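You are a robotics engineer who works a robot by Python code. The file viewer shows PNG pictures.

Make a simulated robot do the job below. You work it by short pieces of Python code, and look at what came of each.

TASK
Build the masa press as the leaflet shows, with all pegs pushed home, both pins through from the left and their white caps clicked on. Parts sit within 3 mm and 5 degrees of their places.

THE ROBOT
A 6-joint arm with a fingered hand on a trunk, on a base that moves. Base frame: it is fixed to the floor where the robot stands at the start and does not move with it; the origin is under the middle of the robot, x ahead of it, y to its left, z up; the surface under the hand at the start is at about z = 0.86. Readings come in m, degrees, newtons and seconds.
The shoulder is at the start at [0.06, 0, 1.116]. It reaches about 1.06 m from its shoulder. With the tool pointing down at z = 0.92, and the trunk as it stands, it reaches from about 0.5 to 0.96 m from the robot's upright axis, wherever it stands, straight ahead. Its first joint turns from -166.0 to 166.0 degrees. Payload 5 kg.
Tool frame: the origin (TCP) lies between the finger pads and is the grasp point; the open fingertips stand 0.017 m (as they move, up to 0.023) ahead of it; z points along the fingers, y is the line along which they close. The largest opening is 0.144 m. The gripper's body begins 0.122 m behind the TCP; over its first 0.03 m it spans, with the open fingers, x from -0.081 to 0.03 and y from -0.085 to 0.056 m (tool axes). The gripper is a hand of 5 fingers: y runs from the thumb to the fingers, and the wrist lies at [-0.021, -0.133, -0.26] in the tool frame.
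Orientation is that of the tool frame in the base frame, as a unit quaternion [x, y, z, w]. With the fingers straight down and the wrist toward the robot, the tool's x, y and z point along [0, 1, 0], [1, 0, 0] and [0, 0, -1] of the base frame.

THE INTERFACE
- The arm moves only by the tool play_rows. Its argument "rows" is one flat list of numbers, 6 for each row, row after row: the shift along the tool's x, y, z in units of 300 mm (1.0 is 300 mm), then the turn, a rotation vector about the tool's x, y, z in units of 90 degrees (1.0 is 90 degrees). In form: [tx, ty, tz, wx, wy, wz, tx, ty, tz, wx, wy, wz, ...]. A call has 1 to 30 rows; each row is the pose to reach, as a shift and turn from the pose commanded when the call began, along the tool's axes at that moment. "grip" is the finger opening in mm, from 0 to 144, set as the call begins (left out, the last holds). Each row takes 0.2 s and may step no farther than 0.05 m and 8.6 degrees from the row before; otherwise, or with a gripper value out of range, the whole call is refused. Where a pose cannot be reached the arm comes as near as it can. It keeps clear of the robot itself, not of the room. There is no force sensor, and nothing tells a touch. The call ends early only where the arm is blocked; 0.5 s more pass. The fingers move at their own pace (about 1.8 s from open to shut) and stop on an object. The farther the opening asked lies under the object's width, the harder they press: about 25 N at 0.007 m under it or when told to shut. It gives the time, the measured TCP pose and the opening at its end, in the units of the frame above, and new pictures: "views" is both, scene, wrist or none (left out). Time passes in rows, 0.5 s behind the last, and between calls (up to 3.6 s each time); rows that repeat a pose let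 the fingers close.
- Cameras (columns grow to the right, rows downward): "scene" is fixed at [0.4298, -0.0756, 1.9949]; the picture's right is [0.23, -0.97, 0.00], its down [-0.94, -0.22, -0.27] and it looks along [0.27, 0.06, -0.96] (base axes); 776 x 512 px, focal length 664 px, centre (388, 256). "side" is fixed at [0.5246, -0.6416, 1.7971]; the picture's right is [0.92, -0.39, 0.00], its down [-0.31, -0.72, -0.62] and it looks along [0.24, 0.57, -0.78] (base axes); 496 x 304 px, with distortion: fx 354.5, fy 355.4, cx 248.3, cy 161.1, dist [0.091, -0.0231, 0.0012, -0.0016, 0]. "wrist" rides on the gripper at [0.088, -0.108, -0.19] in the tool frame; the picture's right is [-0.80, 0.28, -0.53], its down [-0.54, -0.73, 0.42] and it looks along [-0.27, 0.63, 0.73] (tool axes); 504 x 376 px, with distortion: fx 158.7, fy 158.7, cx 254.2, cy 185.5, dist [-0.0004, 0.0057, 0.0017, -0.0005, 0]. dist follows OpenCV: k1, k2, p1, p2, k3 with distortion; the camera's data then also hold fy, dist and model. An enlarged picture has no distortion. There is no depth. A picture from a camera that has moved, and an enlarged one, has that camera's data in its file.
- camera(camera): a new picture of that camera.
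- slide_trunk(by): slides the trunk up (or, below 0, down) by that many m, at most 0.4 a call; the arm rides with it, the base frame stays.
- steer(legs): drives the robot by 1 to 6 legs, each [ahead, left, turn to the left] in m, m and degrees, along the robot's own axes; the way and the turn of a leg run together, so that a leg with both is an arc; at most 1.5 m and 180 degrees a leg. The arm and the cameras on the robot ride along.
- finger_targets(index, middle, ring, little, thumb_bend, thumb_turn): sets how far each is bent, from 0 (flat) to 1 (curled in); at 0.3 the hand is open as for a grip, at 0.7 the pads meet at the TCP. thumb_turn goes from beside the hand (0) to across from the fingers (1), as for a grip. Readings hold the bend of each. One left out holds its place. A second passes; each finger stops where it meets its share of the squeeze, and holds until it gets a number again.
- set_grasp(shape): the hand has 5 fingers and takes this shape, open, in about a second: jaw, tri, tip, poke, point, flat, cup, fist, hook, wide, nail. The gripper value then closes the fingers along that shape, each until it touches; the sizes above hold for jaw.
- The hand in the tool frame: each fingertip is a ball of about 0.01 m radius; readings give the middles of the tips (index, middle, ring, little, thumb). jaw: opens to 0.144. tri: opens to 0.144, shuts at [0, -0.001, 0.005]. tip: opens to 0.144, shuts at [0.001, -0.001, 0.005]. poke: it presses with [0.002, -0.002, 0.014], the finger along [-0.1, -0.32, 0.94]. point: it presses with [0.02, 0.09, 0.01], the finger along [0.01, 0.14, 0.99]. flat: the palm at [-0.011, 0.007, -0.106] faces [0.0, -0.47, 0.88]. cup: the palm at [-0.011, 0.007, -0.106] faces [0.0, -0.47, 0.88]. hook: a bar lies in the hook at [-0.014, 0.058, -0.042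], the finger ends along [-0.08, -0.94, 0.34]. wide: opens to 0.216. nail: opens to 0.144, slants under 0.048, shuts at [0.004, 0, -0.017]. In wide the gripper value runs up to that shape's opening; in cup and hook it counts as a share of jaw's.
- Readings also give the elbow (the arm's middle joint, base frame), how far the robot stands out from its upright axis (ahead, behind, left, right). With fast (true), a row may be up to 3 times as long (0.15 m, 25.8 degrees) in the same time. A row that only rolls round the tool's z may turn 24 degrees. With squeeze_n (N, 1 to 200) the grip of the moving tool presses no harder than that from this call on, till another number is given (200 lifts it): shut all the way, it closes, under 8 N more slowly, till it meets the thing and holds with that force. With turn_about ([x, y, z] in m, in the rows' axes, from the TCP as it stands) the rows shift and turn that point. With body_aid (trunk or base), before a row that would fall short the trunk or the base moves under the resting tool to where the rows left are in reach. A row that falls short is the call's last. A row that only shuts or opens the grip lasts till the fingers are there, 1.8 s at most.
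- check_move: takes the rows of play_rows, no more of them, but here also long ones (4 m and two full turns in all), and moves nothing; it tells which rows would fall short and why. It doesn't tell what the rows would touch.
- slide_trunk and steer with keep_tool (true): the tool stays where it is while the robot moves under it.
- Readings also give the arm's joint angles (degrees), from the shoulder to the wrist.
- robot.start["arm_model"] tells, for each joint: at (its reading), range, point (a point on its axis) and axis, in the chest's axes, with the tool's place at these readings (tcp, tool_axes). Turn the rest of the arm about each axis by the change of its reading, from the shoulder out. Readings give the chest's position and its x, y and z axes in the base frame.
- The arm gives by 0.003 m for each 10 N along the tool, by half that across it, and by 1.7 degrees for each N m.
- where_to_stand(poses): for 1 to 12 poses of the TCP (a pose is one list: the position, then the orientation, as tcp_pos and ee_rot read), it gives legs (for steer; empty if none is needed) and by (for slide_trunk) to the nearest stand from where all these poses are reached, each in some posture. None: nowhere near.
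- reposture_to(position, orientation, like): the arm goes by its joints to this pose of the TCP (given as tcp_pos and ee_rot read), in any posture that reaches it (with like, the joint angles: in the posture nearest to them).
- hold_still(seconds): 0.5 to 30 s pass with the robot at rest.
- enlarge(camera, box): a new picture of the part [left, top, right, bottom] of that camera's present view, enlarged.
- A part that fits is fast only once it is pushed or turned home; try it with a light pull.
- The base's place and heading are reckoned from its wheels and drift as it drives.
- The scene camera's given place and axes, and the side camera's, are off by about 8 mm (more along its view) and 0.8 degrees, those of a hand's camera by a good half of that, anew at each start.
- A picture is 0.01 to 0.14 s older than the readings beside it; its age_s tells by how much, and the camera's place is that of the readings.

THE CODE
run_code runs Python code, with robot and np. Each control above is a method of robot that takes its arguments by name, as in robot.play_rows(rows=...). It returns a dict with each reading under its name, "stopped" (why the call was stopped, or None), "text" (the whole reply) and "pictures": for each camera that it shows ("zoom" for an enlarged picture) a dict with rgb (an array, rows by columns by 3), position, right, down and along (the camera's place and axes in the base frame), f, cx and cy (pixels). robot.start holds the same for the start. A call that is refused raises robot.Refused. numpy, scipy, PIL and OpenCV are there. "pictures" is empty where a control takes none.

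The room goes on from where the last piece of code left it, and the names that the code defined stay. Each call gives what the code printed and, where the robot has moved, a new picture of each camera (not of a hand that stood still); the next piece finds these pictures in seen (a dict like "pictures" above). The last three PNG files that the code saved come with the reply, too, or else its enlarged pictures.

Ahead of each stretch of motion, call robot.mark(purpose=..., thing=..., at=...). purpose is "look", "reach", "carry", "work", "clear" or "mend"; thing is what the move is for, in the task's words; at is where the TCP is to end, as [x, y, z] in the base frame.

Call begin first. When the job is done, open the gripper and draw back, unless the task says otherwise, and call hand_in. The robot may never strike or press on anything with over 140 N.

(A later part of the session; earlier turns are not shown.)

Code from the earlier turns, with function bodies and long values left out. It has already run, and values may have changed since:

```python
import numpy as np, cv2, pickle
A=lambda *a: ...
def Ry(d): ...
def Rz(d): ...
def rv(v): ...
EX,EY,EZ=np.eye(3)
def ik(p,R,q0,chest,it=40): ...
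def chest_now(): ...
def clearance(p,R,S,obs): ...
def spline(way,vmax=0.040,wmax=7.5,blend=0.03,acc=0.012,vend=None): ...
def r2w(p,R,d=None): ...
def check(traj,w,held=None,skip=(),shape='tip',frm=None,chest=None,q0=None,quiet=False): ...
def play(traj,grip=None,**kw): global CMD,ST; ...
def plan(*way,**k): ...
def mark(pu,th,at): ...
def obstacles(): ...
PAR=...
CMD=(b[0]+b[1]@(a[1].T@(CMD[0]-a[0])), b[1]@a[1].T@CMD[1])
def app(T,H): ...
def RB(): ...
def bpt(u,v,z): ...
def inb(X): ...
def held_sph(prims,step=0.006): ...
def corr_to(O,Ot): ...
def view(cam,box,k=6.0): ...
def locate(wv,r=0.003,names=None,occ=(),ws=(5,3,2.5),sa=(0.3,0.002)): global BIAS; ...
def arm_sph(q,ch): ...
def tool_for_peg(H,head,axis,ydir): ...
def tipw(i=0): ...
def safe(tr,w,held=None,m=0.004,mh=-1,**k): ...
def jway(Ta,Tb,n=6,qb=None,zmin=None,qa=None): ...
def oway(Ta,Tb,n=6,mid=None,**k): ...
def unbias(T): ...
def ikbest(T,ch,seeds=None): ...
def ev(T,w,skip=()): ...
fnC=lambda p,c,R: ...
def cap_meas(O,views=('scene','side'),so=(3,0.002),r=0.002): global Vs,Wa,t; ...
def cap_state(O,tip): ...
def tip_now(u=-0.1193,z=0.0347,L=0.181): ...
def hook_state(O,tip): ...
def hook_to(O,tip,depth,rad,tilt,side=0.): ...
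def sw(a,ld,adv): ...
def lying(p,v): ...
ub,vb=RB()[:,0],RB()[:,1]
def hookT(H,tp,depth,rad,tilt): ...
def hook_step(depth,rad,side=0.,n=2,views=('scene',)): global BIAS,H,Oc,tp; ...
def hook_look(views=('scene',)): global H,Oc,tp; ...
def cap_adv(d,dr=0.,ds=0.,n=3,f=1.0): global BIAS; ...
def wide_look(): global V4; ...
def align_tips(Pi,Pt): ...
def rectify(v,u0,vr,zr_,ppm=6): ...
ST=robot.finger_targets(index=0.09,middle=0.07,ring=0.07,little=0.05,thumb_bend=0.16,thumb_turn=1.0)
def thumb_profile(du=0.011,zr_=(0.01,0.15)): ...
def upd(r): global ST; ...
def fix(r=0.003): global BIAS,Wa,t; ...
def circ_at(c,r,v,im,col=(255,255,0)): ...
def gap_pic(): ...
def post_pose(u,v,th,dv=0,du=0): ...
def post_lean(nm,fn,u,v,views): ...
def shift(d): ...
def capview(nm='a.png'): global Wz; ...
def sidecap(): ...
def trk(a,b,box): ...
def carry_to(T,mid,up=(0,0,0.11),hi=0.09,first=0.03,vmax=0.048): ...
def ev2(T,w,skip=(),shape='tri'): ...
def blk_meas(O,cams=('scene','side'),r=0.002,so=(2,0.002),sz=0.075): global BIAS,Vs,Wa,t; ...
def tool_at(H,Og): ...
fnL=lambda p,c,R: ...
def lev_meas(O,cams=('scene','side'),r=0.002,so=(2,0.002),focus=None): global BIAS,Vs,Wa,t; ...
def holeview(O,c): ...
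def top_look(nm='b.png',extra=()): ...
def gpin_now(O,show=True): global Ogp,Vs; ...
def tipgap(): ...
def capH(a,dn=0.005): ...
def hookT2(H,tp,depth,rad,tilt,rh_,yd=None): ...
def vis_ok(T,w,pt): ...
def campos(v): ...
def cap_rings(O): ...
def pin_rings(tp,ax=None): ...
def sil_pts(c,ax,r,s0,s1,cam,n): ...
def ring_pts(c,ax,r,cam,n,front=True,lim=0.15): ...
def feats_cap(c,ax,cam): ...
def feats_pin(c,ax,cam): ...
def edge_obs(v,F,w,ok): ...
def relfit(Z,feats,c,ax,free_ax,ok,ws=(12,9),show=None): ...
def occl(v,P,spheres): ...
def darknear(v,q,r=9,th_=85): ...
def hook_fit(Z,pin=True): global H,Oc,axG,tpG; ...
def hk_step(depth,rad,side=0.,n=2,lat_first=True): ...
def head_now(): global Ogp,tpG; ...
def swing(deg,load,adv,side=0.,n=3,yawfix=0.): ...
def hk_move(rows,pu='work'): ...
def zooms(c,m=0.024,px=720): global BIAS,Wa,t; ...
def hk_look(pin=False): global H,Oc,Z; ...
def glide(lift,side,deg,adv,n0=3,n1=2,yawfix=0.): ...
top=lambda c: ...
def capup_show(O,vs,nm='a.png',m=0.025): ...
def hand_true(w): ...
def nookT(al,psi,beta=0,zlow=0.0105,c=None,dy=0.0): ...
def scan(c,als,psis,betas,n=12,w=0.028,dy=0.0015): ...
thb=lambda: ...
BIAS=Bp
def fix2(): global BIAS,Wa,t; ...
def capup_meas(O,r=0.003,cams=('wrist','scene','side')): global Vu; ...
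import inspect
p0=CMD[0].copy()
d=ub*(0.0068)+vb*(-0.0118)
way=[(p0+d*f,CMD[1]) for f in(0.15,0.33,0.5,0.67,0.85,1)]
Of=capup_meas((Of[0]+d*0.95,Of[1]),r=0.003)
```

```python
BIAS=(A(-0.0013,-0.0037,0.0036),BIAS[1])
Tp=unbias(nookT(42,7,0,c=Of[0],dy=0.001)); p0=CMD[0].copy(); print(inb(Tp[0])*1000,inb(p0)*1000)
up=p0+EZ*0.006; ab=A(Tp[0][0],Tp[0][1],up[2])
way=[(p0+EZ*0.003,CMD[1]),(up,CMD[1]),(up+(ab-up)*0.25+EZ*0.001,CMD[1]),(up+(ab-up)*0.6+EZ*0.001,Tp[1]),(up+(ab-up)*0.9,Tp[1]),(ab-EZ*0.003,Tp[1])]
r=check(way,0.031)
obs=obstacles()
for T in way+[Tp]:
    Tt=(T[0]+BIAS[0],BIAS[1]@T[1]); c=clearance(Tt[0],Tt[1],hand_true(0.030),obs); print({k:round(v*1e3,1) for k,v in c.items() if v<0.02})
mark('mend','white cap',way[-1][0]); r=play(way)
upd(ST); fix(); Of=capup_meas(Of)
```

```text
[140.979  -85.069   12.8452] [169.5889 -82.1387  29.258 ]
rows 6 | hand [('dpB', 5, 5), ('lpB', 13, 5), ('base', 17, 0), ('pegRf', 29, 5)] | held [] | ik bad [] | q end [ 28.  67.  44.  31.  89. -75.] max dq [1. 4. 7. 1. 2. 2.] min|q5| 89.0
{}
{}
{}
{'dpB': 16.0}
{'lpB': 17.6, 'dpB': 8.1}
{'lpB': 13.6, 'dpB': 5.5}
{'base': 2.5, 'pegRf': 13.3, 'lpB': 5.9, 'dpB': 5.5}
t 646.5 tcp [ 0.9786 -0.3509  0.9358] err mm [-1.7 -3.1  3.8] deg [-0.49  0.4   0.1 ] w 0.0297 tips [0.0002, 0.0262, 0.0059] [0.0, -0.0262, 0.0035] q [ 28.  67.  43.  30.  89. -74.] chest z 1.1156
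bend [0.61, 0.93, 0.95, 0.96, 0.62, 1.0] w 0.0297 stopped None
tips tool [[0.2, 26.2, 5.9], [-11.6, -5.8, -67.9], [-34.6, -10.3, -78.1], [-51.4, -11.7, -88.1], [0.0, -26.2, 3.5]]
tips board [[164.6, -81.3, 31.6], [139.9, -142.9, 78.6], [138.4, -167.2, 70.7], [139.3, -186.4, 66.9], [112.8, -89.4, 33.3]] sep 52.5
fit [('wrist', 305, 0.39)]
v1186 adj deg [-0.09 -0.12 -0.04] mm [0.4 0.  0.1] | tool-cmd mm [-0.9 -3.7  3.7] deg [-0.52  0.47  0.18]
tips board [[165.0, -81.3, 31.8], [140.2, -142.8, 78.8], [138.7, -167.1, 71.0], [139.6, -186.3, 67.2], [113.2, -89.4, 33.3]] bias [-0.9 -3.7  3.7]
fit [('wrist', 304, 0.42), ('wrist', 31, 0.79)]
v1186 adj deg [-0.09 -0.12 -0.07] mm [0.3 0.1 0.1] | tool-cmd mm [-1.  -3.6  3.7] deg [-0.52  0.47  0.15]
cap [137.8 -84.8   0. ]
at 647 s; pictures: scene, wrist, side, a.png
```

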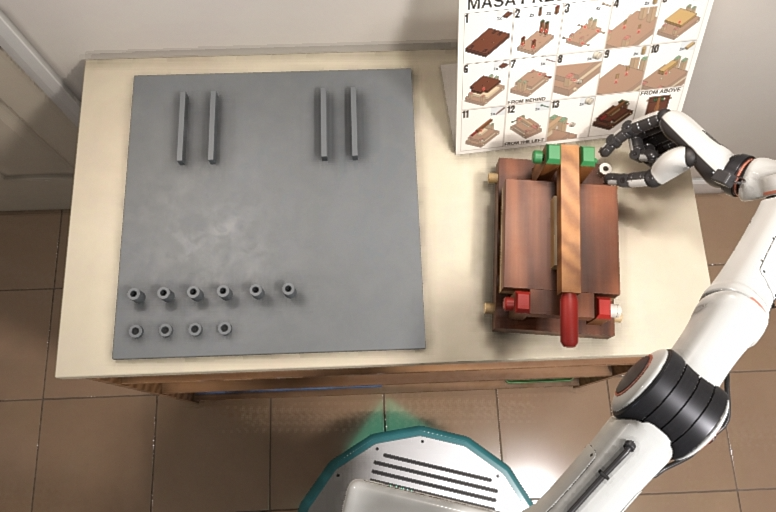

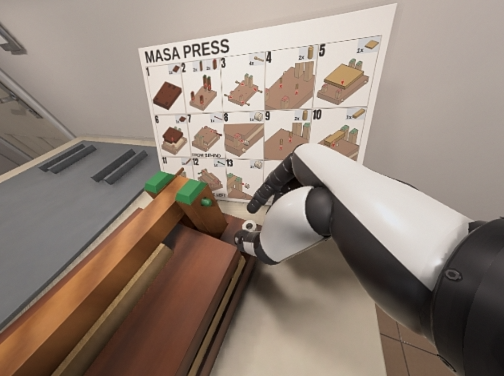

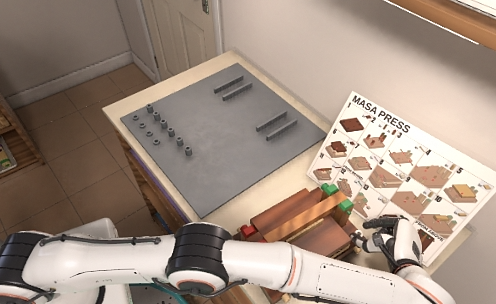

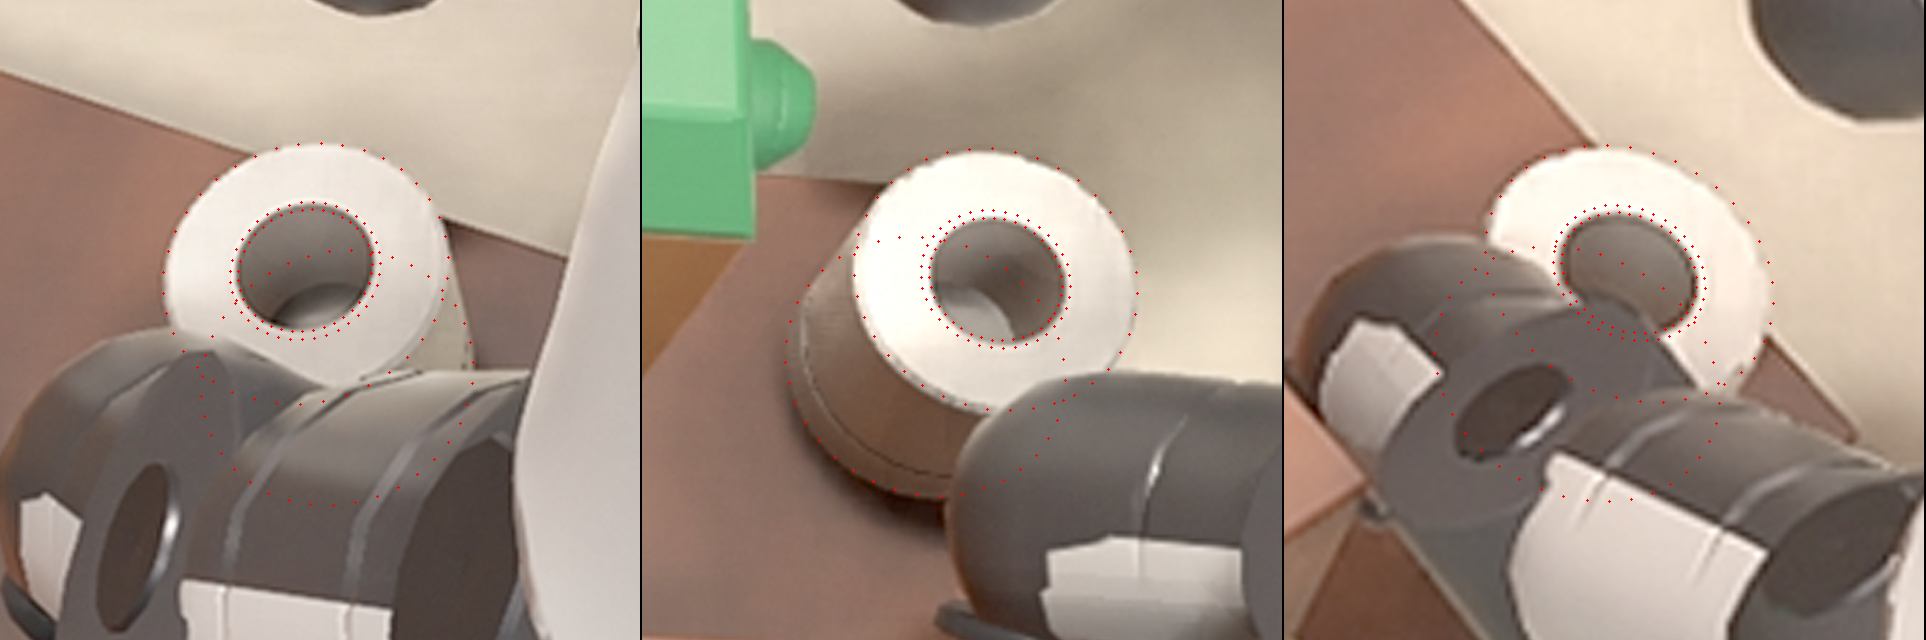

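```python
Tp=unbias(nookT(42,7,0,zlow=0.0125,c=Of[0],dy=0.0005)); p0=CMD[0].copy()
Tt=(Tp[0]+BIAS[0],BIAS[1]@Tp[1]); c=clearance(Tt[0],Tt[1],hand_true(0.030),obstacles()); print({k:round(v*1e3,1) for k,v in c.items() if v<0.02})
d=Tp[0]-p0; lat=d*A(1,1,0)
way=[(p0+lat*min(1,f*2)+EZ*d[2]*f,Tp[1]) for f in(0.3,0.65,0.9,1)]
mark('mend','white cap',Tp[0]); r=play(way); upd(ST); fix(); Of=capup_meas(Of,r=0.001)
```

```text
{'base': 4.5, 'pegRf': 14.5, 'lpB': 7.2, 'dpB': 6.5}
t 647.8 tcp [ 0.9791 -0.354   0.9176] err mm [-1.6 -4.7  3.1] deg [-0.58  0.46  0.02] w 0.0298 tips [0.0002, 0.0262, 0.0059] [0.0, -0.0262, 0.0035] q [ 29.  69.  42.  30.  89. -75.] chest z 1.1156
bend [0.61, 0.93, 0.95, 0.96, 0.62, 1.0] w 0.0298 stopped None
tips tool [[0.2, 26.2, 5.9], [-11.6, -5.8, -67.9], [-34.6, -10.3, -78.1], [-51.4, -11.7, -88.1], [0.0, -26.2, 3.5]]
tips board [[165.1, -82.7, 14.2], [140.4, -144.3, 61.1], [138.9, -168.6, 53.3], [139.8, -187.8, 49.5], [113.3, -90.8, 15.8]] sep 52.5
fit [('wrist', 298, 0.41)]
v1190 adj deg [-0.1  -0.01  0.04] mm [ 0.1 -1.9 -0.6] | tool-cmd mm [-0.9 -5.5  3.1] deg [-0.62  0.46  0.19]
tips board [[164.9, -84.6, 13.6], [140.2, -146.1, 60.7], [138.7, -170.4, 52.9], [139.7, -189.7, 49.1], [113.1, -92.8, 15.3]] bias [-0.9 -5.5  3.1]
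fit [('wrist', 298, 0.44), ('wrist', 37, 1.48)]
v1190 adj deg [-0.05  0.05  0.1 ] mm [ 0.  -1.7 -0.7] | tool-cmd mm [-0.9 -5.4  3. ] deg [-0.57  0.52  0.25]
cap [138.  -85.4   0. ]
at 648 s; pictures: scene, wrist, side, a.png
```

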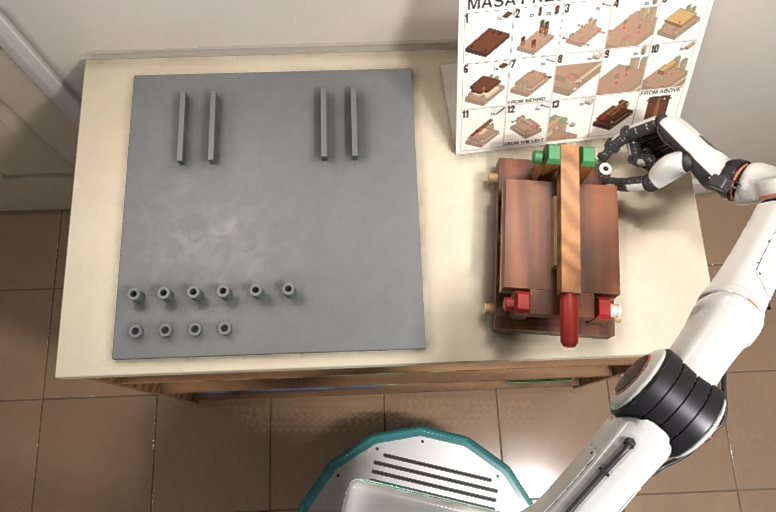

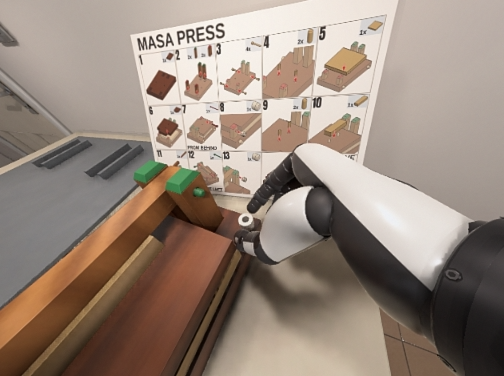

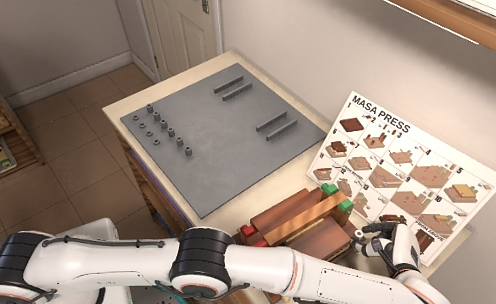

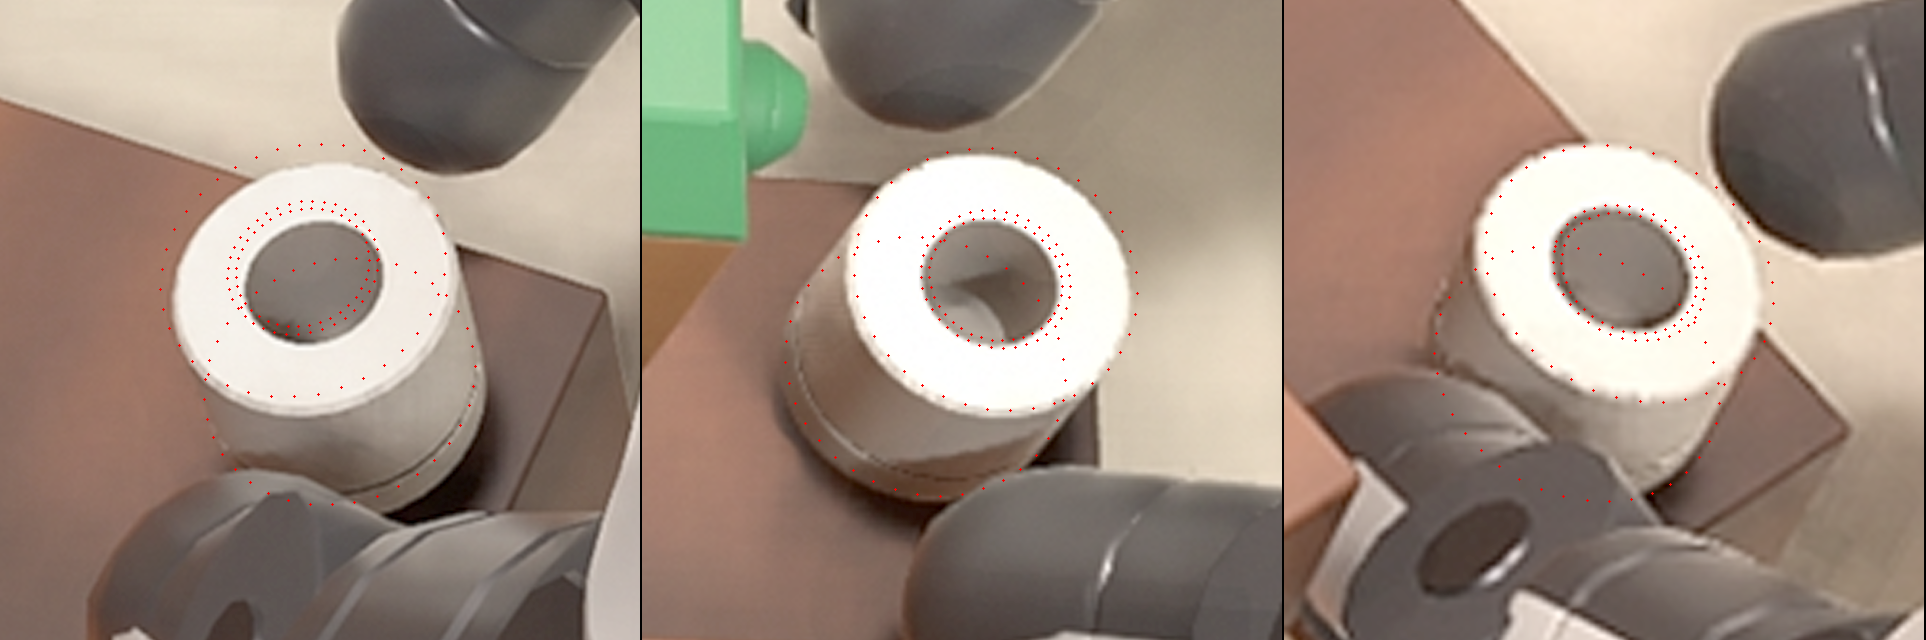

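```python
Of=(bpt(0.1378,-0.0848,0),Of[1])
T1=shift(vb*0.0013+EZ*0.0004); mark('mend','white cap',T1[0]); r=play([T1,T1]); fix()
ok=abs((inb(tipw(0))[1]+inb(tipw(4))[1])/2+0.0022+0.0848)<0.0012; print(ok)
if ok:
    r=play([T1],grip=0,squeeze_n=6); upd(ST)
    Oc,H=cap_meas(Of)
```

```text
t 648.2 tcp [ 0.9772 -0.3519  0.9174] err mm [-3.3 -3.9  2.5] deg [-0.63  0.64 -0.  ] w 0.0298 tips [0.0002, 0.0262, 0.0059] [0.0, -0.0262, 0.0035] q [ 28.  68.  42.  30.  89. -75.] chest z 1.1156
fit [('wrist', 292, 0.42)]
v1194 adj deg [0.02 0.06 0.02] mm [-0.4  0.1 -0.1] | tool-cmd mm [-1.3 -5.3  2.9] deg [-0.55  0.58  0.27]
tips board [[164.4, -82.9, 13.7], [140.0, -144.6, 60.7], [138.5, -168.9, 52.9], [139.5, -188.1, 49.1], [112.7, -91.2, 15.5]] bias [-1.3 -5.3  2.9]
True
t 649.5 tcp [ 0.9774 -0.3521  0.9176] err mm [-3.1 -4.1  2.7] deg [-0.58  0.46  0.02] w 0.0191 tips [0.0004, 0.0189, 0.0049] [-0.0002, -0.0201, 0.0044] q [ 28.  68.  42.  30.  89. -75.] chest z 1.1155
bend [0.65, 0.96, 0.98, 0.99, 0.64, 1.0] w 0.0191 stopped None
tips tool [[0.4, 18.9, 4.9], [-12.0, -6.6, -73.4], [-35.3, -10.0, -84.2], [-50.7, -11.3, -92.8], [-0.2, -20.1, 4.4]]
tips board [[157.3, -84.3, 14.6], [139.7, -148.6, 64.5], [139.4, -173.4, 57.0], [140.2, -190.6, 53.1], [118.7, -90.0, 14.6]] sep 39.0
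fit [('wrist', 291, 0.37), ('wrist', 44, 0.96)]
v1195 adj deg [-0.1  -0.16 -0.07] mm [0.1 0.2 0.6] | tool-cmd mm [-1.3 -5.1  3.5] deg [-0.66  0.42  0.21]
fit [('wrist', 314, 0.34), ('wrist', 67, 0.56), ('scene', 226, 0.47), ('side', 133, 0.48)]
v1195 adj deg [-0.11 -0.16 -0.07] mm [0.1 0.2 0.7] | tool-cmd mm [-1.3 -5.1  3.5] deg [-0.66  0.42  0.2 ]
part d: deg [-0.24  0.79 -0.01] mm [-0.5 -0.1  0.2] sd [0.45 0.63 3.  ] [0.15 0.1  0.18]
in tool [-8.4 -1.  16.9] [ 0.6673  0.0147 -0.7446] a 138.1 tips [[19.3, 4.1, 15.1], [-17.9, -7.6, 14.5]]
at 650 s; pictures: scene, wrist, side, a.png
```

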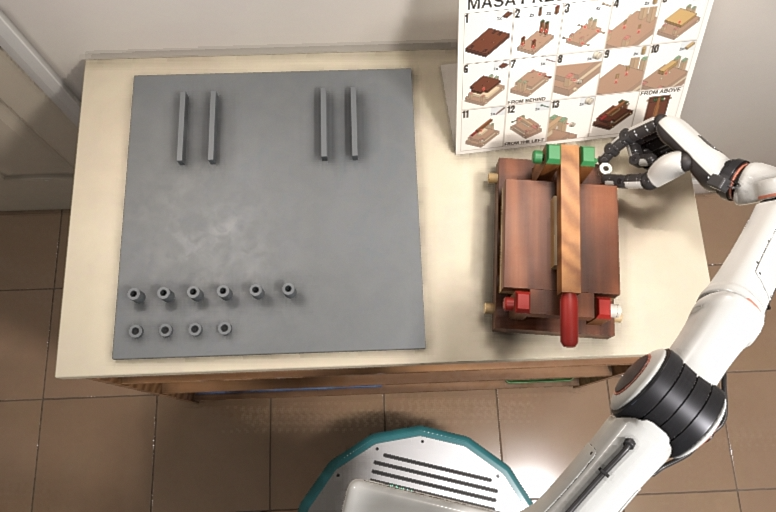

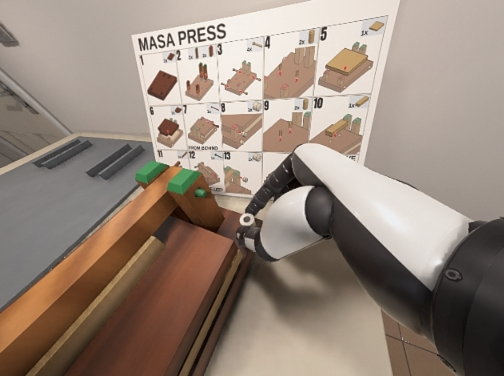

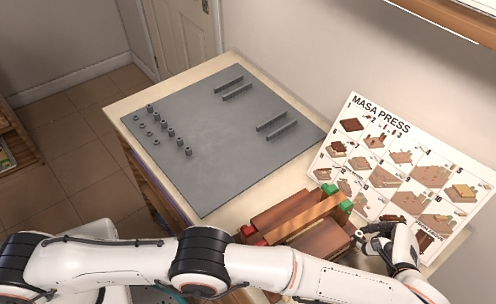

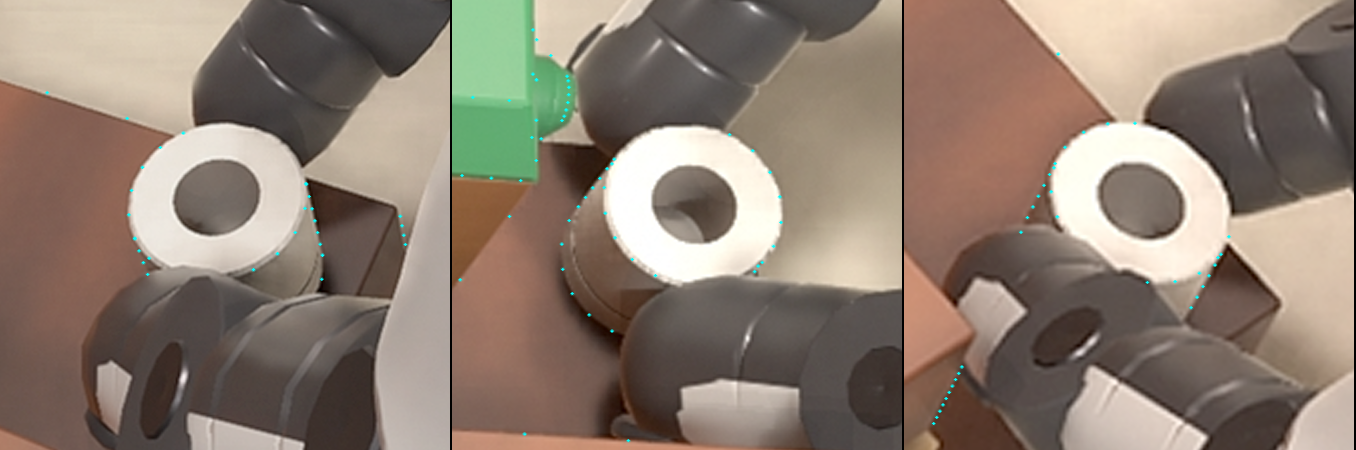

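```python
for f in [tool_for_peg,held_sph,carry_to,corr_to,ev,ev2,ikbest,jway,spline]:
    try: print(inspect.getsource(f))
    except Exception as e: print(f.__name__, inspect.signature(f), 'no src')
print(list(obstacles().keys()) if isinstance(obstacles(),dict) else type(obstacles()))
hp=bpt(0.1198,0.0577,0.0863)
for be in(-40,-30,-20,-10,0,10):
    T=tool_for_peg(H,hp+vb*0.004,vb,RB()@Ry(be)@EX)
    c=clearance(T[0],T[1],hand_true(0.019),obstacles())
    print(be,T[0].round(3),T[1][:,2].round(2),{k:round(v*1e3,1) for k,v in c.items() if v<0.03},ikbest(T))
```

```text
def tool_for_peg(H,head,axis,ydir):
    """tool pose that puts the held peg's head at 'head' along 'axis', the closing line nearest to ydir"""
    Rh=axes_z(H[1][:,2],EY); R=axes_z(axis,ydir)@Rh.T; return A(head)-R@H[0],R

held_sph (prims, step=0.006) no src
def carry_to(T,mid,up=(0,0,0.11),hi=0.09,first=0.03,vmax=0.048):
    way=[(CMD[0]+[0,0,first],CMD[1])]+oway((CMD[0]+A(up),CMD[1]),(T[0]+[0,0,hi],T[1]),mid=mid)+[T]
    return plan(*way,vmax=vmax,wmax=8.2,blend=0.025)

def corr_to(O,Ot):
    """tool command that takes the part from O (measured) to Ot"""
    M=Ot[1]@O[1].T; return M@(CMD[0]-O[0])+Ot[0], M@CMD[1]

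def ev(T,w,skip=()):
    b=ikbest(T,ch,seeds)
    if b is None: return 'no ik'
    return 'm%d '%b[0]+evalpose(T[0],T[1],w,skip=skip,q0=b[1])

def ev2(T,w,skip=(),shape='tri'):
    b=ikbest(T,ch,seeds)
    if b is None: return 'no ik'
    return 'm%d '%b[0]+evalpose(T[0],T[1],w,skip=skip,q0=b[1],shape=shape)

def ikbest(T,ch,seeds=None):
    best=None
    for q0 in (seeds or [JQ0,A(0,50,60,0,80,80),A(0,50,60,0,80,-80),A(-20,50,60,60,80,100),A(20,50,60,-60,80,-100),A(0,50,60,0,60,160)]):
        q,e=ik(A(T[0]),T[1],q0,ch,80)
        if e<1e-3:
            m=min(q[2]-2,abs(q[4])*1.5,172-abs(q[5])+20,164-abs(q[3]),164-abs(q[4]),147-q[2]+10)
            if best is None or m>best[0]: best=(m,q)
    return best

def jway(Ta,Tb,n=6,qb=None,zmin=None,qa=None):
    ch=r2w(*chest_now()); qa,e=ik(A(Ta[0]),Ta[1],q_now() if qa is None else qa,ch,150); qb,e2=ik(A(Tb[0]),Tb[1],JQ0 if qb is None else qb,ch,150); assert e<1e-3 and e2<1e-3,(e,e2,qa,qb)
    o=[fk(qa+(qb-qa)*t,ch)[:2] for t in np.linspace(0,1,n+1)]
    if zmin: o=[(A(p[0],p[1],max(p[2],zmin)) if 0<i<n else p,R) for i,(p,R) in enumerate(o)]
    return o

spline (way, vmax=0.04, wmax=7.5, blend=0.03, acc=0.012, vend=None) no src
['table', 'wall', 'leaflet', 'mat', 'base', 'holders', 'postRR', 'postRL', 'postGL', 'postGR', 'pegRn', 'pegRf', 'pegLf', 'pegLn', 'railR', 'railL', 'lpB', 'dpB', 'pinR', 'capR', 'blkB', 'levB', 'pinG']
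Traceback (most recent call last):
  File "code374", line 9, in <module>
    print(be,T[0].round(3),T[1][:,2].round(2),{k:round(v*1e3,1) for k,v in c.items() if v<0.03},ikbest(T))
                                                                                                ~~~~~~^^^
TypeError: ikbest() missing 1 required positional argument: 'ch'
at 650 s; pictures: none, as the robot has not moved
```

```python
ch=r2w(*chest_now())
for be in(-40,-30,-20,-10,0,10,20):
    T=tool_for_peg(H,hp+vb*0.004,vb,RB()@Ry(be)@EX)
    c=clearance(T[0],T[1],hand_true(0.019),obstacles()); b=ikbest(T,ch)
    print(be,T[0].round(3),T[1][:,2].round(2),{k:round(v*1e3,1) for k,v in c.items() if v<0.03},None if b is None else (round(b[0]),b[1].round()))
print('lay')
for xy in[(0.80,0.0),(0.86,0.02),(0.9,0.04)]:
  for yaw in(-20,0,20):
    Rb=RB()@Rz(yaw); c0=A(*xy,PAR['mz']+0.011)
    T=tool_for_peg(H,c0-Rb[:,1]*0.010,Rb[:,1],Rb[:,0]); c=clearance(T[0],T[1],hand_true(0.019),obstacles()); b=ikbest(T,ch)
    print(xy,yaw,'L',{k:round(v*1e3,1) for k,v in c.items() if v<0.03},None if b is None else (round(b[0]),b[1].round()))
    z=Rb[:,1]*np.sin(np.radians(45))-EZ*np.cos(np.radians(45)); y=Rb[:,0]; R=np.stack([np.cross(y,z),y,z],1); T=(c0-Rb[:,1]*0.003-z*0.008,R)
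    c=clearance(T[0],T[1],hand_true(0.030),obstacles()); b=ikbest(T,ch)
    print('      R',{k:round(v*1e3,1) for k,v in c.items() if v<0.03},None if b is None else (round(b[0]),b[1].round()))
```

```text
-40 [ 0.93  -0.189  0.99 ] [ 0.55 -0.67 -0.5 ] {'postGL': 25.6, 'dpB': 20.7, 'pinG': 9.1} (40, array([-22.,  34., 117.,  77., -84., -34.]))
-30 [ 0.931 -0.189  0.991] [ 0.46 -0.68 -0.57] {'postGL': 25.6, 'dpB': 23.0, 'pinG': 9.2} (42, array([-21.,  30., 115.,  78., -71., -51.]))
-20 [ 0.932 -0.189  0.991] [ 0.35 -0.7  -0.62] {'postGL': 25.6, 'dpB': 25.9, 'pinG': 9.4} (37, array([ -21.,   28.,  112., -127.,   60.,   77.]))
-10 [ 0.933 -0.188  0.991] [ 0.24 -0.71 -0.66] {'postGL': 25.6, 'dpB': 28.7, 'pinG': 9.5} (51, array([ -20.,   28.,  106., -111.,   53.,   60.]))
0 [ 0.934 -0.188  0.991] [ 0.13 -0.73 -0.67] {'postGL': 25.6, 'pinG': 9.5} (58, array([-20.,  29.,  99., -94.,  52.,  39.]))
10 [ 0.935 -0.188  0.991] [ 0.02 -0.75 -0.66] {'postGL': 25.6, 'pinG': 9.4} (67, array([-19.,  33.,  90., -80.,  55.,  17.]))
20 [ 0.935 -0.188  0.991] [-0.1  -0.77 -0.63] {'postGL': 25.6, 'pinG': 9.3} (77, array([-18.,  37.,  80., -70.,  63.,  -3.]))
lay
(0.8, 0.0) -20 L {'table': 11.5, 'mat': 1.3} (74, array([-43.,  49.,  83., -87.,  89.,  42.]))
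      R {'table': 9.2, 'mat': 3.0} (25, array([  -6.,   25.,  132.,  132.,   42., -115.]))
(0.8, 0.0) 0 L {'table': 11.5, 'mat': 1.3, 'holders': 29.2} (56, array([-45.,  39., 101., -94.,  70.,  52.]))
      R {'table': 9.2, 'mat': 3.0, 'postRL': 29.5, 'dpB': 20.5, 'levB': 26.0} (38, array([   1.,   32.,  119.,   91.,   50., -100.]))
(0.8, 0.0) 20 L {'table': 11.5, 'mat': 1.3} (40, array([ -43.,   30.,  117., -112.,   54.,   65.]))
      R {'table': 9.2, 'mat': 3.0, 'lpB': 25.3, 'dpB': 12.4, 'blkB': 28.4, 'levB': 4.4} (54, array([  3.,  40., 103.,  61.,  64., -93.]))
(0.86, 0.02) -20 L {'table': 11.5, 'mat': 1.3} (64, array([-41.,  58.,  66., -87.,  92.,  33.]))
      R {'table': 9.2, 'mat': 3.0} (36, array([ -8.,  31., 121., -31., -36.,  90.]))
(0.86, 0.02) 0 L {'table': 11.5, 'mat': 1.3} (69, array([-42.,  46.,  88., -93.,  70.,  45.]))
      R {'table': 9.2, 'mat': 3.0, 'dpB': 29.7} (49, array([ -1.,  38., 108.,  88.,  47., -91.]))
(0.86, 0.02) 20 L {'table': 11.5, 'mat': 1.3, 'holders': 28.4} (51, array([ -40.,   37.,  106., -108.,   51.,   59.]))
      R {'table': 9.2, 'leaflet': 27.4, 'mat': 3.0, 'postGL': 29.7, 'dpB': 21.4, 'levB': 9.8} (67, array([  1.,  47.,  90.,  58.,  64., -85.]))
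(0.9, 0.04) -20 L {'table': 11.5, 'mat': 1.3} (48, array([-40.,  66.,  50., -88.,  96.,  24.]))
      R {'table': 9.2, 'mat': 3.0} (44, array([-10.,  35., 113., -34., -32.,  93.]))
(0.9, 0.04) 0 L {'table': 11.5, 'mat': 1.3} (73, array([-41.,  52.,  77., -91.,  71.,  39.]))
      R {'table': 9.2, 'leaflet': 22.9, 'mat': 3.0} (58, array([ -3.,  42.,  99.,  85.,  45., -84.]))
(0.9, 0.04) 20 L {'table': 11.5, 'mat': 1.3} (60, array([ -39.,   42.,   96., -104.,   50.,   53.]))
      R {'table': 9.2, 'leaflet': 6.3, 'mat': 3.0, 'postGL': 7.2, 'dpB': 26.6, 'levB': 18.4, 'pinG': 12.6} (77, array([ -1.,  52.,  80.,  56.,  64., -79.]))
at 650 s; pictures: none, as the robot has not moved
```

```python
held=held_sph(fnC(PAR,*H)); 
Tq=tool_for_peg(H,hp+vb*0.012,vb,RB()@Ry(5)@EX); qb=A(-20,31,95,-87,53,28)
Ta=(CMD[0]+A(0,0,0.10)-ub*0.0,CMD[1]); Tb=(Tq[0]+vb*0.02+EZ*0.05,Tq[1])
mid=bpt(0.125,-0.01,0.185)
way=[(CMD[0]+A(0,0,0.012)+ub*0.001,CMD[1]),(CMD[0]+A(0,0,0.05)-vb*0.004,CMD[1])]+oway(Ta,Tb,8,mid=mid,qb=qb)+[(Tq[0]+vb*0.012+EZ*0.01,Tq[1]),Tq]
tr=plan(*way,vmax=0.045,wmax=7.5,blend=0.02)
r=check(tr,0.019,held); print(np.round(r[0][::3]))
for xy in[(0.86,0.03),(0.89,0.05),(0.92,0.07)]:
  for yaw in(-10,0,10):
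    Rb=RB()@Rz(yaw); c0=A(*xy,PAR['mz']+0.02); q=A(-42,46,88,-93,70,45); qs=[];cm={}
    for al in np.arange(-48,46,4.65):
        z=Rb[:,1]*np.sin(np.radians(al))-EZ*np.cos(np.radians(al)); y=Rb[:,0]; R=np.stack([np.cross(y,z),y,z],1); q,e=ik(c0-z*0.008,R,q,ch,100); qs.append(q)
        for k,v in clearance(c0-z*0.008-EZ*0.009,R,hand_true(0.034),obstacles()).items(): cm[k]=min(cm.get(k,9),v)
    qs=np.array(qs); print(xy,yaw,'min q5 %.0f'%np.abs(qs[:,4]).min(),'max dq',np.abs(np.diff(qs,axis=0)).max(0).round(),qs[-1].round(),{k:round(v*1e3) for k,v in cm.items() if v<0.03})
```

```text
rows 22 | hand [('base', 6, 0), ('dpB', 9, 0), ('lpB', 13, 0), ('pegRf', 16, 0)] | held [('base', -6, 0), ('pinG', 5, 21), ('pegRf', 14, 0), ('postGL', 23, 21)] | ik bad [(5, np.float64(0.005)), (6, np.float64(0.01)), (7, np.float64(0.018)), (8, np.float64(0.021))] | q end [-20. 107.   2. -97. 132. -70.] max dq [ 4. 22. 26. 16. 21. 10.] min|q5| 89.0
[[  28.   68.   42.   30.   89.  -75.]
 [  28.   64.   42.   28.   93.  -72.]
 [  22.   71.   13.   -1.  114.  -57.]
 [  13.   57.   28.  -21.  110.  -47.]
 [   2.   69.    2.  -57.  131.  -56.]
 [ -10.   87.    2.  -93.  150.  -79.]
 [ -19.   99.    2. -100.  141.  -78.]
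 [ -21.  107.    2.  -98.  133.  -70.]]
(0.86, 0.03) -10 min q5 3 max dq [ 2.  3.  3. 63.  6. 64.] [ -6.  33. 115. 108.  39. -97.] {'table': 9, 'mat': 2}
(0.86, 0.03) 0 min q5 9 max dq [ 2.  3.  2. 40.  6. 38.] [ -3.  36. 108.  88.  46. -89.] {'table': 9, 'mat': 2}
(0.86, 0.03) 10 min q5 11 max dq [ 2.  2.  2. 30.  5. 28.] [ -1.  41. 100.  72.  54. -85.] {'table': 9, 'mat': 2, 'dpB': 30, 'levB': 28}
(0.89, 0.05) -10 min q5 6 max dq [ 2.  3.  4. 59.  6. 58.] [ -8.  36. 109. 107.  36. -92.] {'table': 9, 'mat': 2}
(0.89, 0.05) 0 min q5 11 max dq [ 2.  3.  3. 29.  6. 27.] [ -5.  40. 102.  87.  44. -84.] {'table': 9, 'mat': 2}
(0.89, 0.05) 10 min q5 15 max dq [ 2.  2.  2. 23.  5. 21.] [ -3.  44.  93.  71.  53. -80.] {'table': 9, 'leaflet': 25, 'mat': 2}
(0.92, 0.07) -10 min q5 8 max dq [ 2.  4.  5. 42.  6. 39.] [ -9.  40. 102. 105.  34. -86.] {'table': 9, 'mat': 0}
(0.92, 0.07) 0 min q5 15 max dq [ 2.  3.  3. 23.  5. 22.] [ -7.  44.  95.  84.  42. -78.] {'table': 9, 'leaflet': 24, 'mat': 0}
(0.92, 0.07) 10 min q5 18 max dq [ 2.  2.  2. 18.  5. 16.] [ -5.  48.  85.  68.  52. -75.] {'table': 9, 'leaflet': 21, 'mat': -1}
at 650 s; pictures: none, as the robot has not moved
```

```python
from scipy.spatial.transform import Rotation as Ro, Slerp
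def sl(Ra,Rb_,f): return Slerp([0,1],Ro.from_matrix([Ra,Rb_]))([f]).as_matrix()[0]
def bez(a,m,b,f): m=2*m-(a+b)/2; return (1-f)**2*a+2*f*(1-f)*m+f*f*b
for bend_ in(0,8):
    a=CMD[0]+A(0,0,0.075)-vb*0.003; b=Tq[0]+vb*0.018+EZ*0.035; mid=bpt(0.125,-0.01,0.17)
    way=[(CMD[0]+A(0,0,0.012)+ub*0.0005,CMD[1]),(CMD[0]+A(0,0,0.05)-vb*0.003,CMD[1])]+[(bez(a,mid,b,f),rv(vb*np.radians(bend_*np.sin(np.pi*f)))@sl(CMD[1],Tq[1],f)) for f in np.linspace(0,1,9)]+[(Tq[0]+vb*0.012+EZ*0.008,Tq[1]),Tq]
    tr=plan(*way,vmax=0.045,wmax=7.5,blend=0.02)
    r=check(tr,0.019,held); print(np.round(r[0][::3]))
    if bend_==0: tr0=tr
```

```text
rows 18 | hand [('base', 6, 0), ('dpB', 9, 0), ('lpB', 13, 0), ('pegRf', 16, 0)] | held [('base', -6, 0), ('pinG', 5, 17), ('pegRf', 14, 0), ('postGR', 15, 5)] | ik bad [] | q end [-20.  31.  95. -86.  54.  27.] max dq [ 5.  9.  9. 16.  7. 14.] min|q5| 41.0
[[ 28.  68.  42.  30.  89. -75.]
 [ 28.  63.  43.  28.  92. -72.]
 [ 21.  41.  65.  21.  70. -65.]
 [  9.  27.  79.   3.  50. -46.]
 [ -5.  22.  89. -38.  41.  -9.]
 [-19.  27.  93. -78.  53.  19.]
 [-20.  31.  95. -86.  54.  27.]]
rows 18 | hand [('base', 6, 0), ('dpB', 9, 0), ('lpB', 13, 0), ('pegRf', 16, 0)] | held [('base', -6, 0), ('pinG', 5, 17), ('pegRf', 14, 0), ('postGR', 16, 5)] | ik bad [] | q end [-20.  31.  95. -86.  54.  27.] max dq [ 5.  7.  6. 14.  5. 13.] min|q5| 49.0
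[[ 28.  68.  42.  30.  89. -75.]
 [ 28.  63.  42.  28.  92. -72.]
 [ 20.  45.  57.  13.  78. -60.]
 [  8.  33.  68.  -7.  64. -45.]
 [ -6.  25.  82. -37.  51. -17.]
 [-19.  27.  92. -76.  54.  17.]
 [-20.  31.  95. -86.  54.  27.]]
at 650 s; pictures: none, as the robot has not moved
```

```python
r=safe(tr,0.019,held,mh=0.003) if False else None
ch_=r2w(*chest_now()); r=check(tr,0.019,held); print(min(min(clearance(np.zeros(3),np.eye(3),arm_sph(q,ch_),obstacles()).values()) for q in r[0]))
mark('mend','green pin',tr[-1][0]); r=play(tr); upd(ST)
Wa=view('wrist',[60,30,340,340],3.0); t=locate([Wa],r=0.008); Oc,H=cap_meas(app(t,H)); BIAS=(t[0]-CMD[0],t[1]@CMD[1].T); print(inb(Oc[0])*1000,RB().T@Oc[1][:,2],BIAS[0]*1000); head_now()
```

```text
rows 18 | hand [('base', 6, 0), ('dpB', 9, 0), ('lpB', 13, 0), ('pegRf', 16, 0)] | held [('base', -6, 0), ('pinG', 5, 17), ('pegRf', 14, 0), ('postGR', 16, 5)] | ik bad [] | q end [-20.  31.  95. -86.  54.  27.] max dq [ 5.  7.  6. 14.  5. 13.] min|q5| 49.0
0.15039480892578397
t 654.2 tcp [ 0.931  -0.1836  0.9941] err mm [-1.9 -3.3  3.1] deg [-0.51  0.42 -0.05] w 0.0202 tips [0.0004, 0.0189, 0.0049] [-0.001, -0.0195, 0.0035] q [-20.  30.  95. -86.  54.  26.] chest z 1.1163
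bend [0.65, 1.0, 1.0, 1.0, 0.64, 1.0] w 0.0202 stopped None
tips tool [[0.4, 18.9, 4.9], [-12.3, -4.7, -83.3], [-36.3, -5.6, -93.3], [-51.8, -7.7, -100.3], [-1.0, -19.5, 3.5]]
tips board [[137.4, 80.0, 89.4], [119.5, 137.5, 159.2], [121.1, 129.1, 183.8], [120.6, 124.1, 200.2], [99.4, 79.4, 95.1]] sep 38.5
fit [('wrist', 234, 0.32)]
v1199 adj deg [-0.14  0.03 -0.15] mm [-0.1  3.7 -0.4] | tool-cmd mm [-1.3 -1.4  3.1] deg [-0.8   0.45  0.06]
fit [('wrist', 232, 0.33), ('wrist', 35, 0.52)]
v1200 adj deg [-0.01 -0.05  0.02] mm [-0.1  0.   0. ] | tool-cmd mm [-1.4 -1.4  3.1] deg [-0.81  0.41  0.08]
fit [('wrist', 249, 0.33), ('wrist', 55, 0.4), ('scene', 253, 0.51), ('side', 179, 0.36)]
v1200 adj deg [-0.04 -0.    0.  ] mm [ 0.   0.1 -0. ] | tool-cmd mm [-1.3 -1.3  3. ] deg [-0.84  0.45  0.06]
part d: deg [0.8  0.14 1.06] mm [-0.1  0.1  0.1] sd [0.65 2.96 0.49] [0.11 0.07 0.13]
in tool [-8.7 -0.7 17.1] [ 0.6576 -0.0052 -0.7534] a 138.9 tips [[19.2, 4.4, 15.0], [-17.1, -8.3, 15.4]]
[118.5574  68.176   89.6768] [-0.0198  0.9998  0.0018] [-1.2975 -1.3441  3.0393]
fit [('scene', 98, 0.52)]
part d: deg [-0.01 -0.   -0.01] mm [-0.   0.2 -0. ] sd [0.1 0.1 0.1] [0.16 0.09 0.27]
HEAD v 57.72 tip v -48.28
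at 654 s; pictures: scene, wrist, side, a.png, b.png
```

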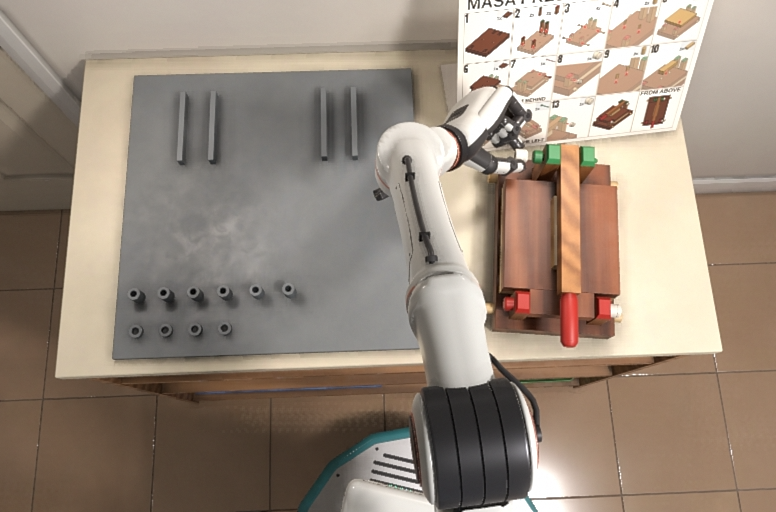

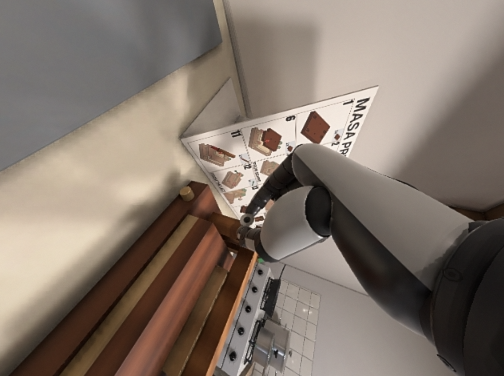

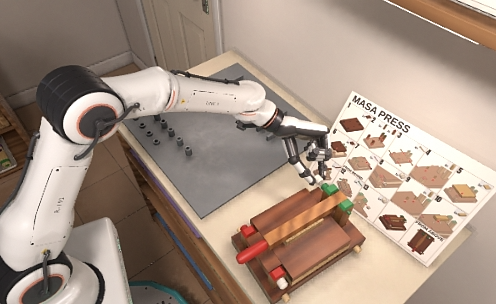

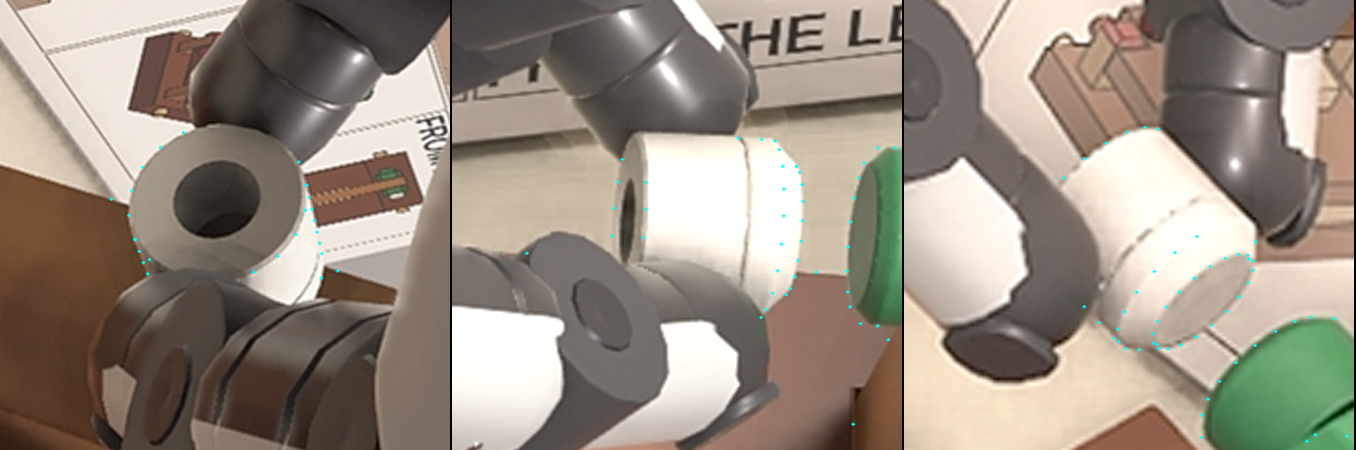

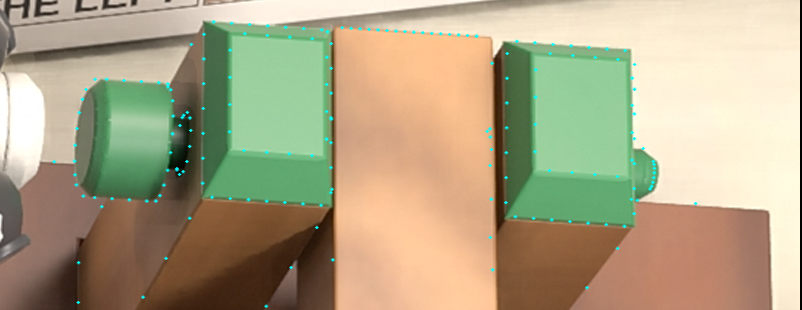

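```python
p0=CMD[0].copy(); e=inb(Oc[0]); lat=ub*(0.1198-e[0])+EZ*(0.0863-e[2])
way=[(p0+lat*f+vb*(v_-e[1]),CMD[1]) for f,v_ in((0.6,0.065),(1,0.061),(1,0.0585),(1,0.057),(1,0.0555),(1,0.054),(1,0.053))]
mark('work','green pin',way[-1][0]); r=play(way)
Wa=view('wrist',[60,30,340,340],3.0); t=locate([Wa],r=0.003); Oc,H=cap_meas(app(t,H)); print(inb(Oc[0])*1000); Ogp=(Ogp[0]-vb*0.004,Ogp[1]); head_now()
```

```text
t 655.9 tcp [ 0.935  -0.198   0.9892] err mm [-1.6 -2.9  1.6] deg [-0.51  0.42 -0.05] w 0.0183 tips [0.0004, 0.0189, 0.0049] [-0.0003, -0.0193, 0.0041] q [-18.  31.  95. -87.  52.  27.] chest z 1.1164
fit [('wrist', 229, 0.34)]
v1207 adj deg [ 0.05 -0.01  0.02] mm [ 0.3  0.2 -0.7] | tool-cmd mm [-1.  -1.1  2.3] deg [-0.78  0.44  0.08]
fit [('wrist', 230, 0.35), ('wrist', 38, 0.78)]
v1208 adj deg [ 0.04 -0.02  0.03] mm [-0.  -0.1 -0. ] | tool-cmd mm [-1.  -1.2  2.3] deg [-0.74  0.42  0.11]
fit [('wrist', 249, 0.33), ('wrist', 58, 0.36), ('scene', 221, 0.62), ('side', 161, 0.56)]
v1208 adj deg [ 0.06 -0.03  0.02] mm [-0.  -0.1 -0. ] | tool-cmd mm [-1.1 -1.2  2.3] deg [-0.72  0.41  0.11]
part d: deg [-0.25 -0.04  0.52] mm [-0.1 -0.   0.2] sd [0.68 2.95 0.55] [0.14 0.09 0.13]
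in tool [-8.6 -0.4 17.6] [ 0.6622 -0.0133 -0.7492] a 138.5 tips [[19.2, 3.9, 15.2], [-17.1, -7.8, 15.8]]
[120.3317  52.7901  85.1365]
fit [('scene', 59, 0.85)]
part d: deg [ 0.01  0.   -0.  ] mm [-0.5  0.1 -0.3] sd [0.1 0.1 0.1] [0.17 0.15 0.27]
HEAD v 51.10 tip v -54.90
at 656 s; pictures: scene, wrist, side, a.png, b.png
```

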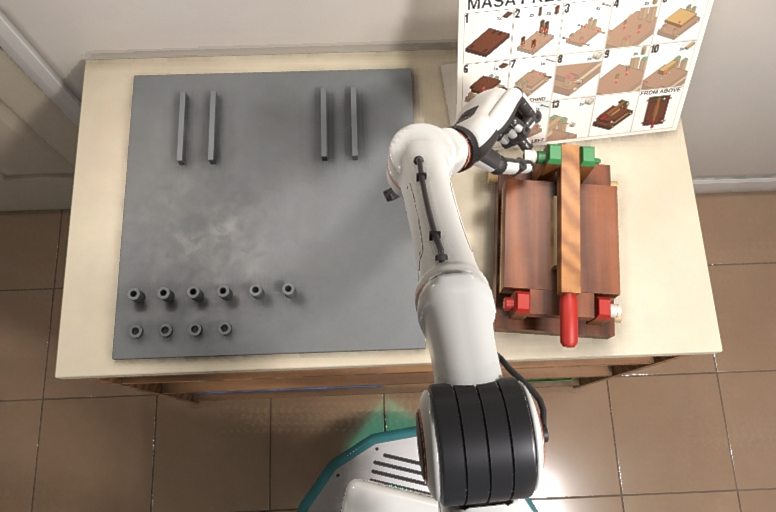

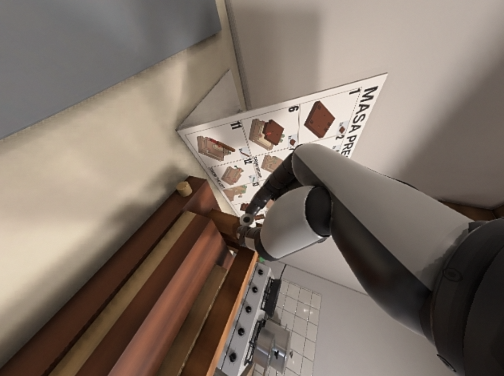

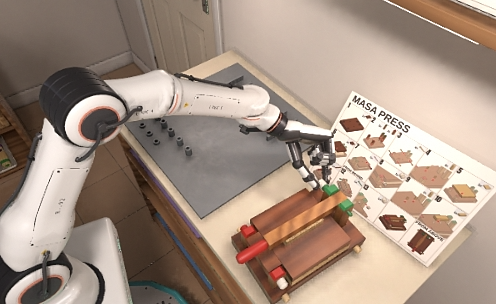

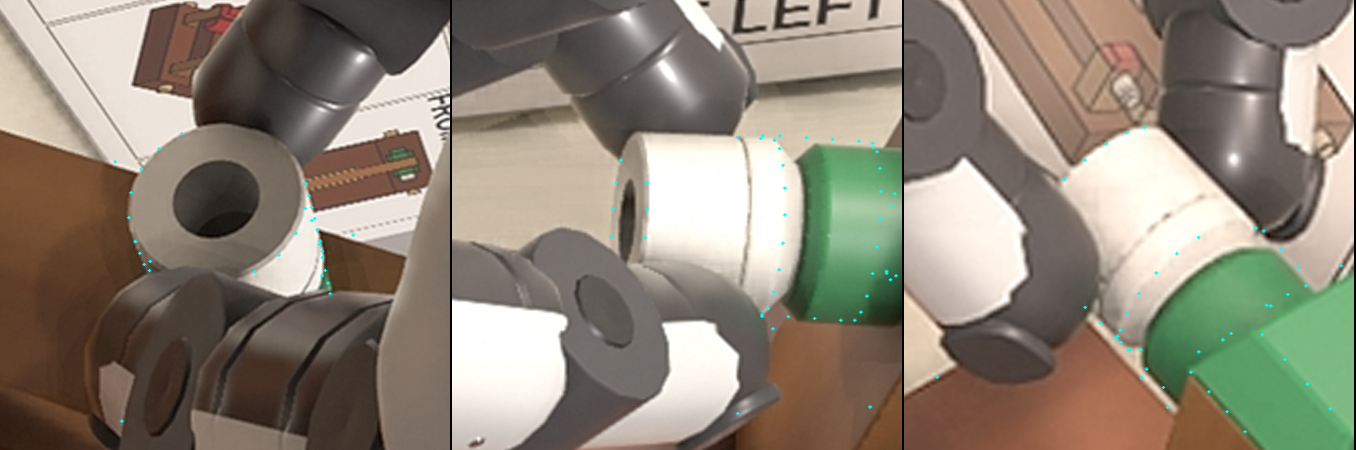

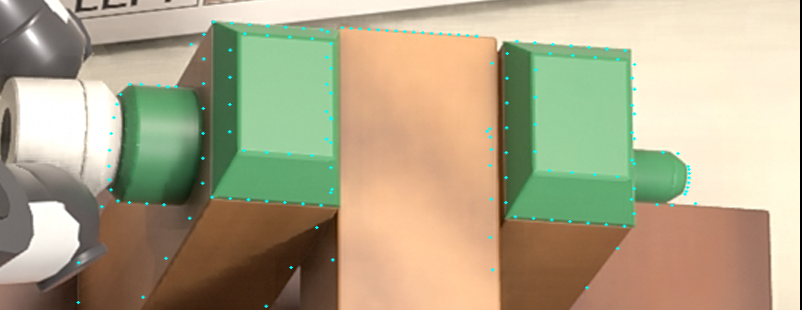

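```python
p0=CMD[0].copy()
way=[(p0+vb*d,CMD[1]) for d in(0.0005,0.001,0.0015,0.002,0.003,0.005,0.010)]
mark('clear','green pin',way[-1][0]); r=play(way); head_now()
```

```text
t 657.5 tcp [ 0.9317 -0.1898  0.9896] err mm [-3.3 -4.6  2. ] deg [-0.51  0.42 -0.05] w 0.0183 tips [0.0004, 0.0189, 0.0049] [-0.0003, -0.0193, 0.0041] q [-19.  31.  95. -87.  53.  27.] chest z 1.1164
fit [('scene', 85, 0.55)]
part d: deg [-0. -0. -0.] mm [-0.2  0.4 -0.2] sd [0.1 0.1 0.1] [0.16 0.09 0.27]
HEAD v 53.53 tip v -52.47
at 658 s; pictures: scene, wrist, side, b.png
```

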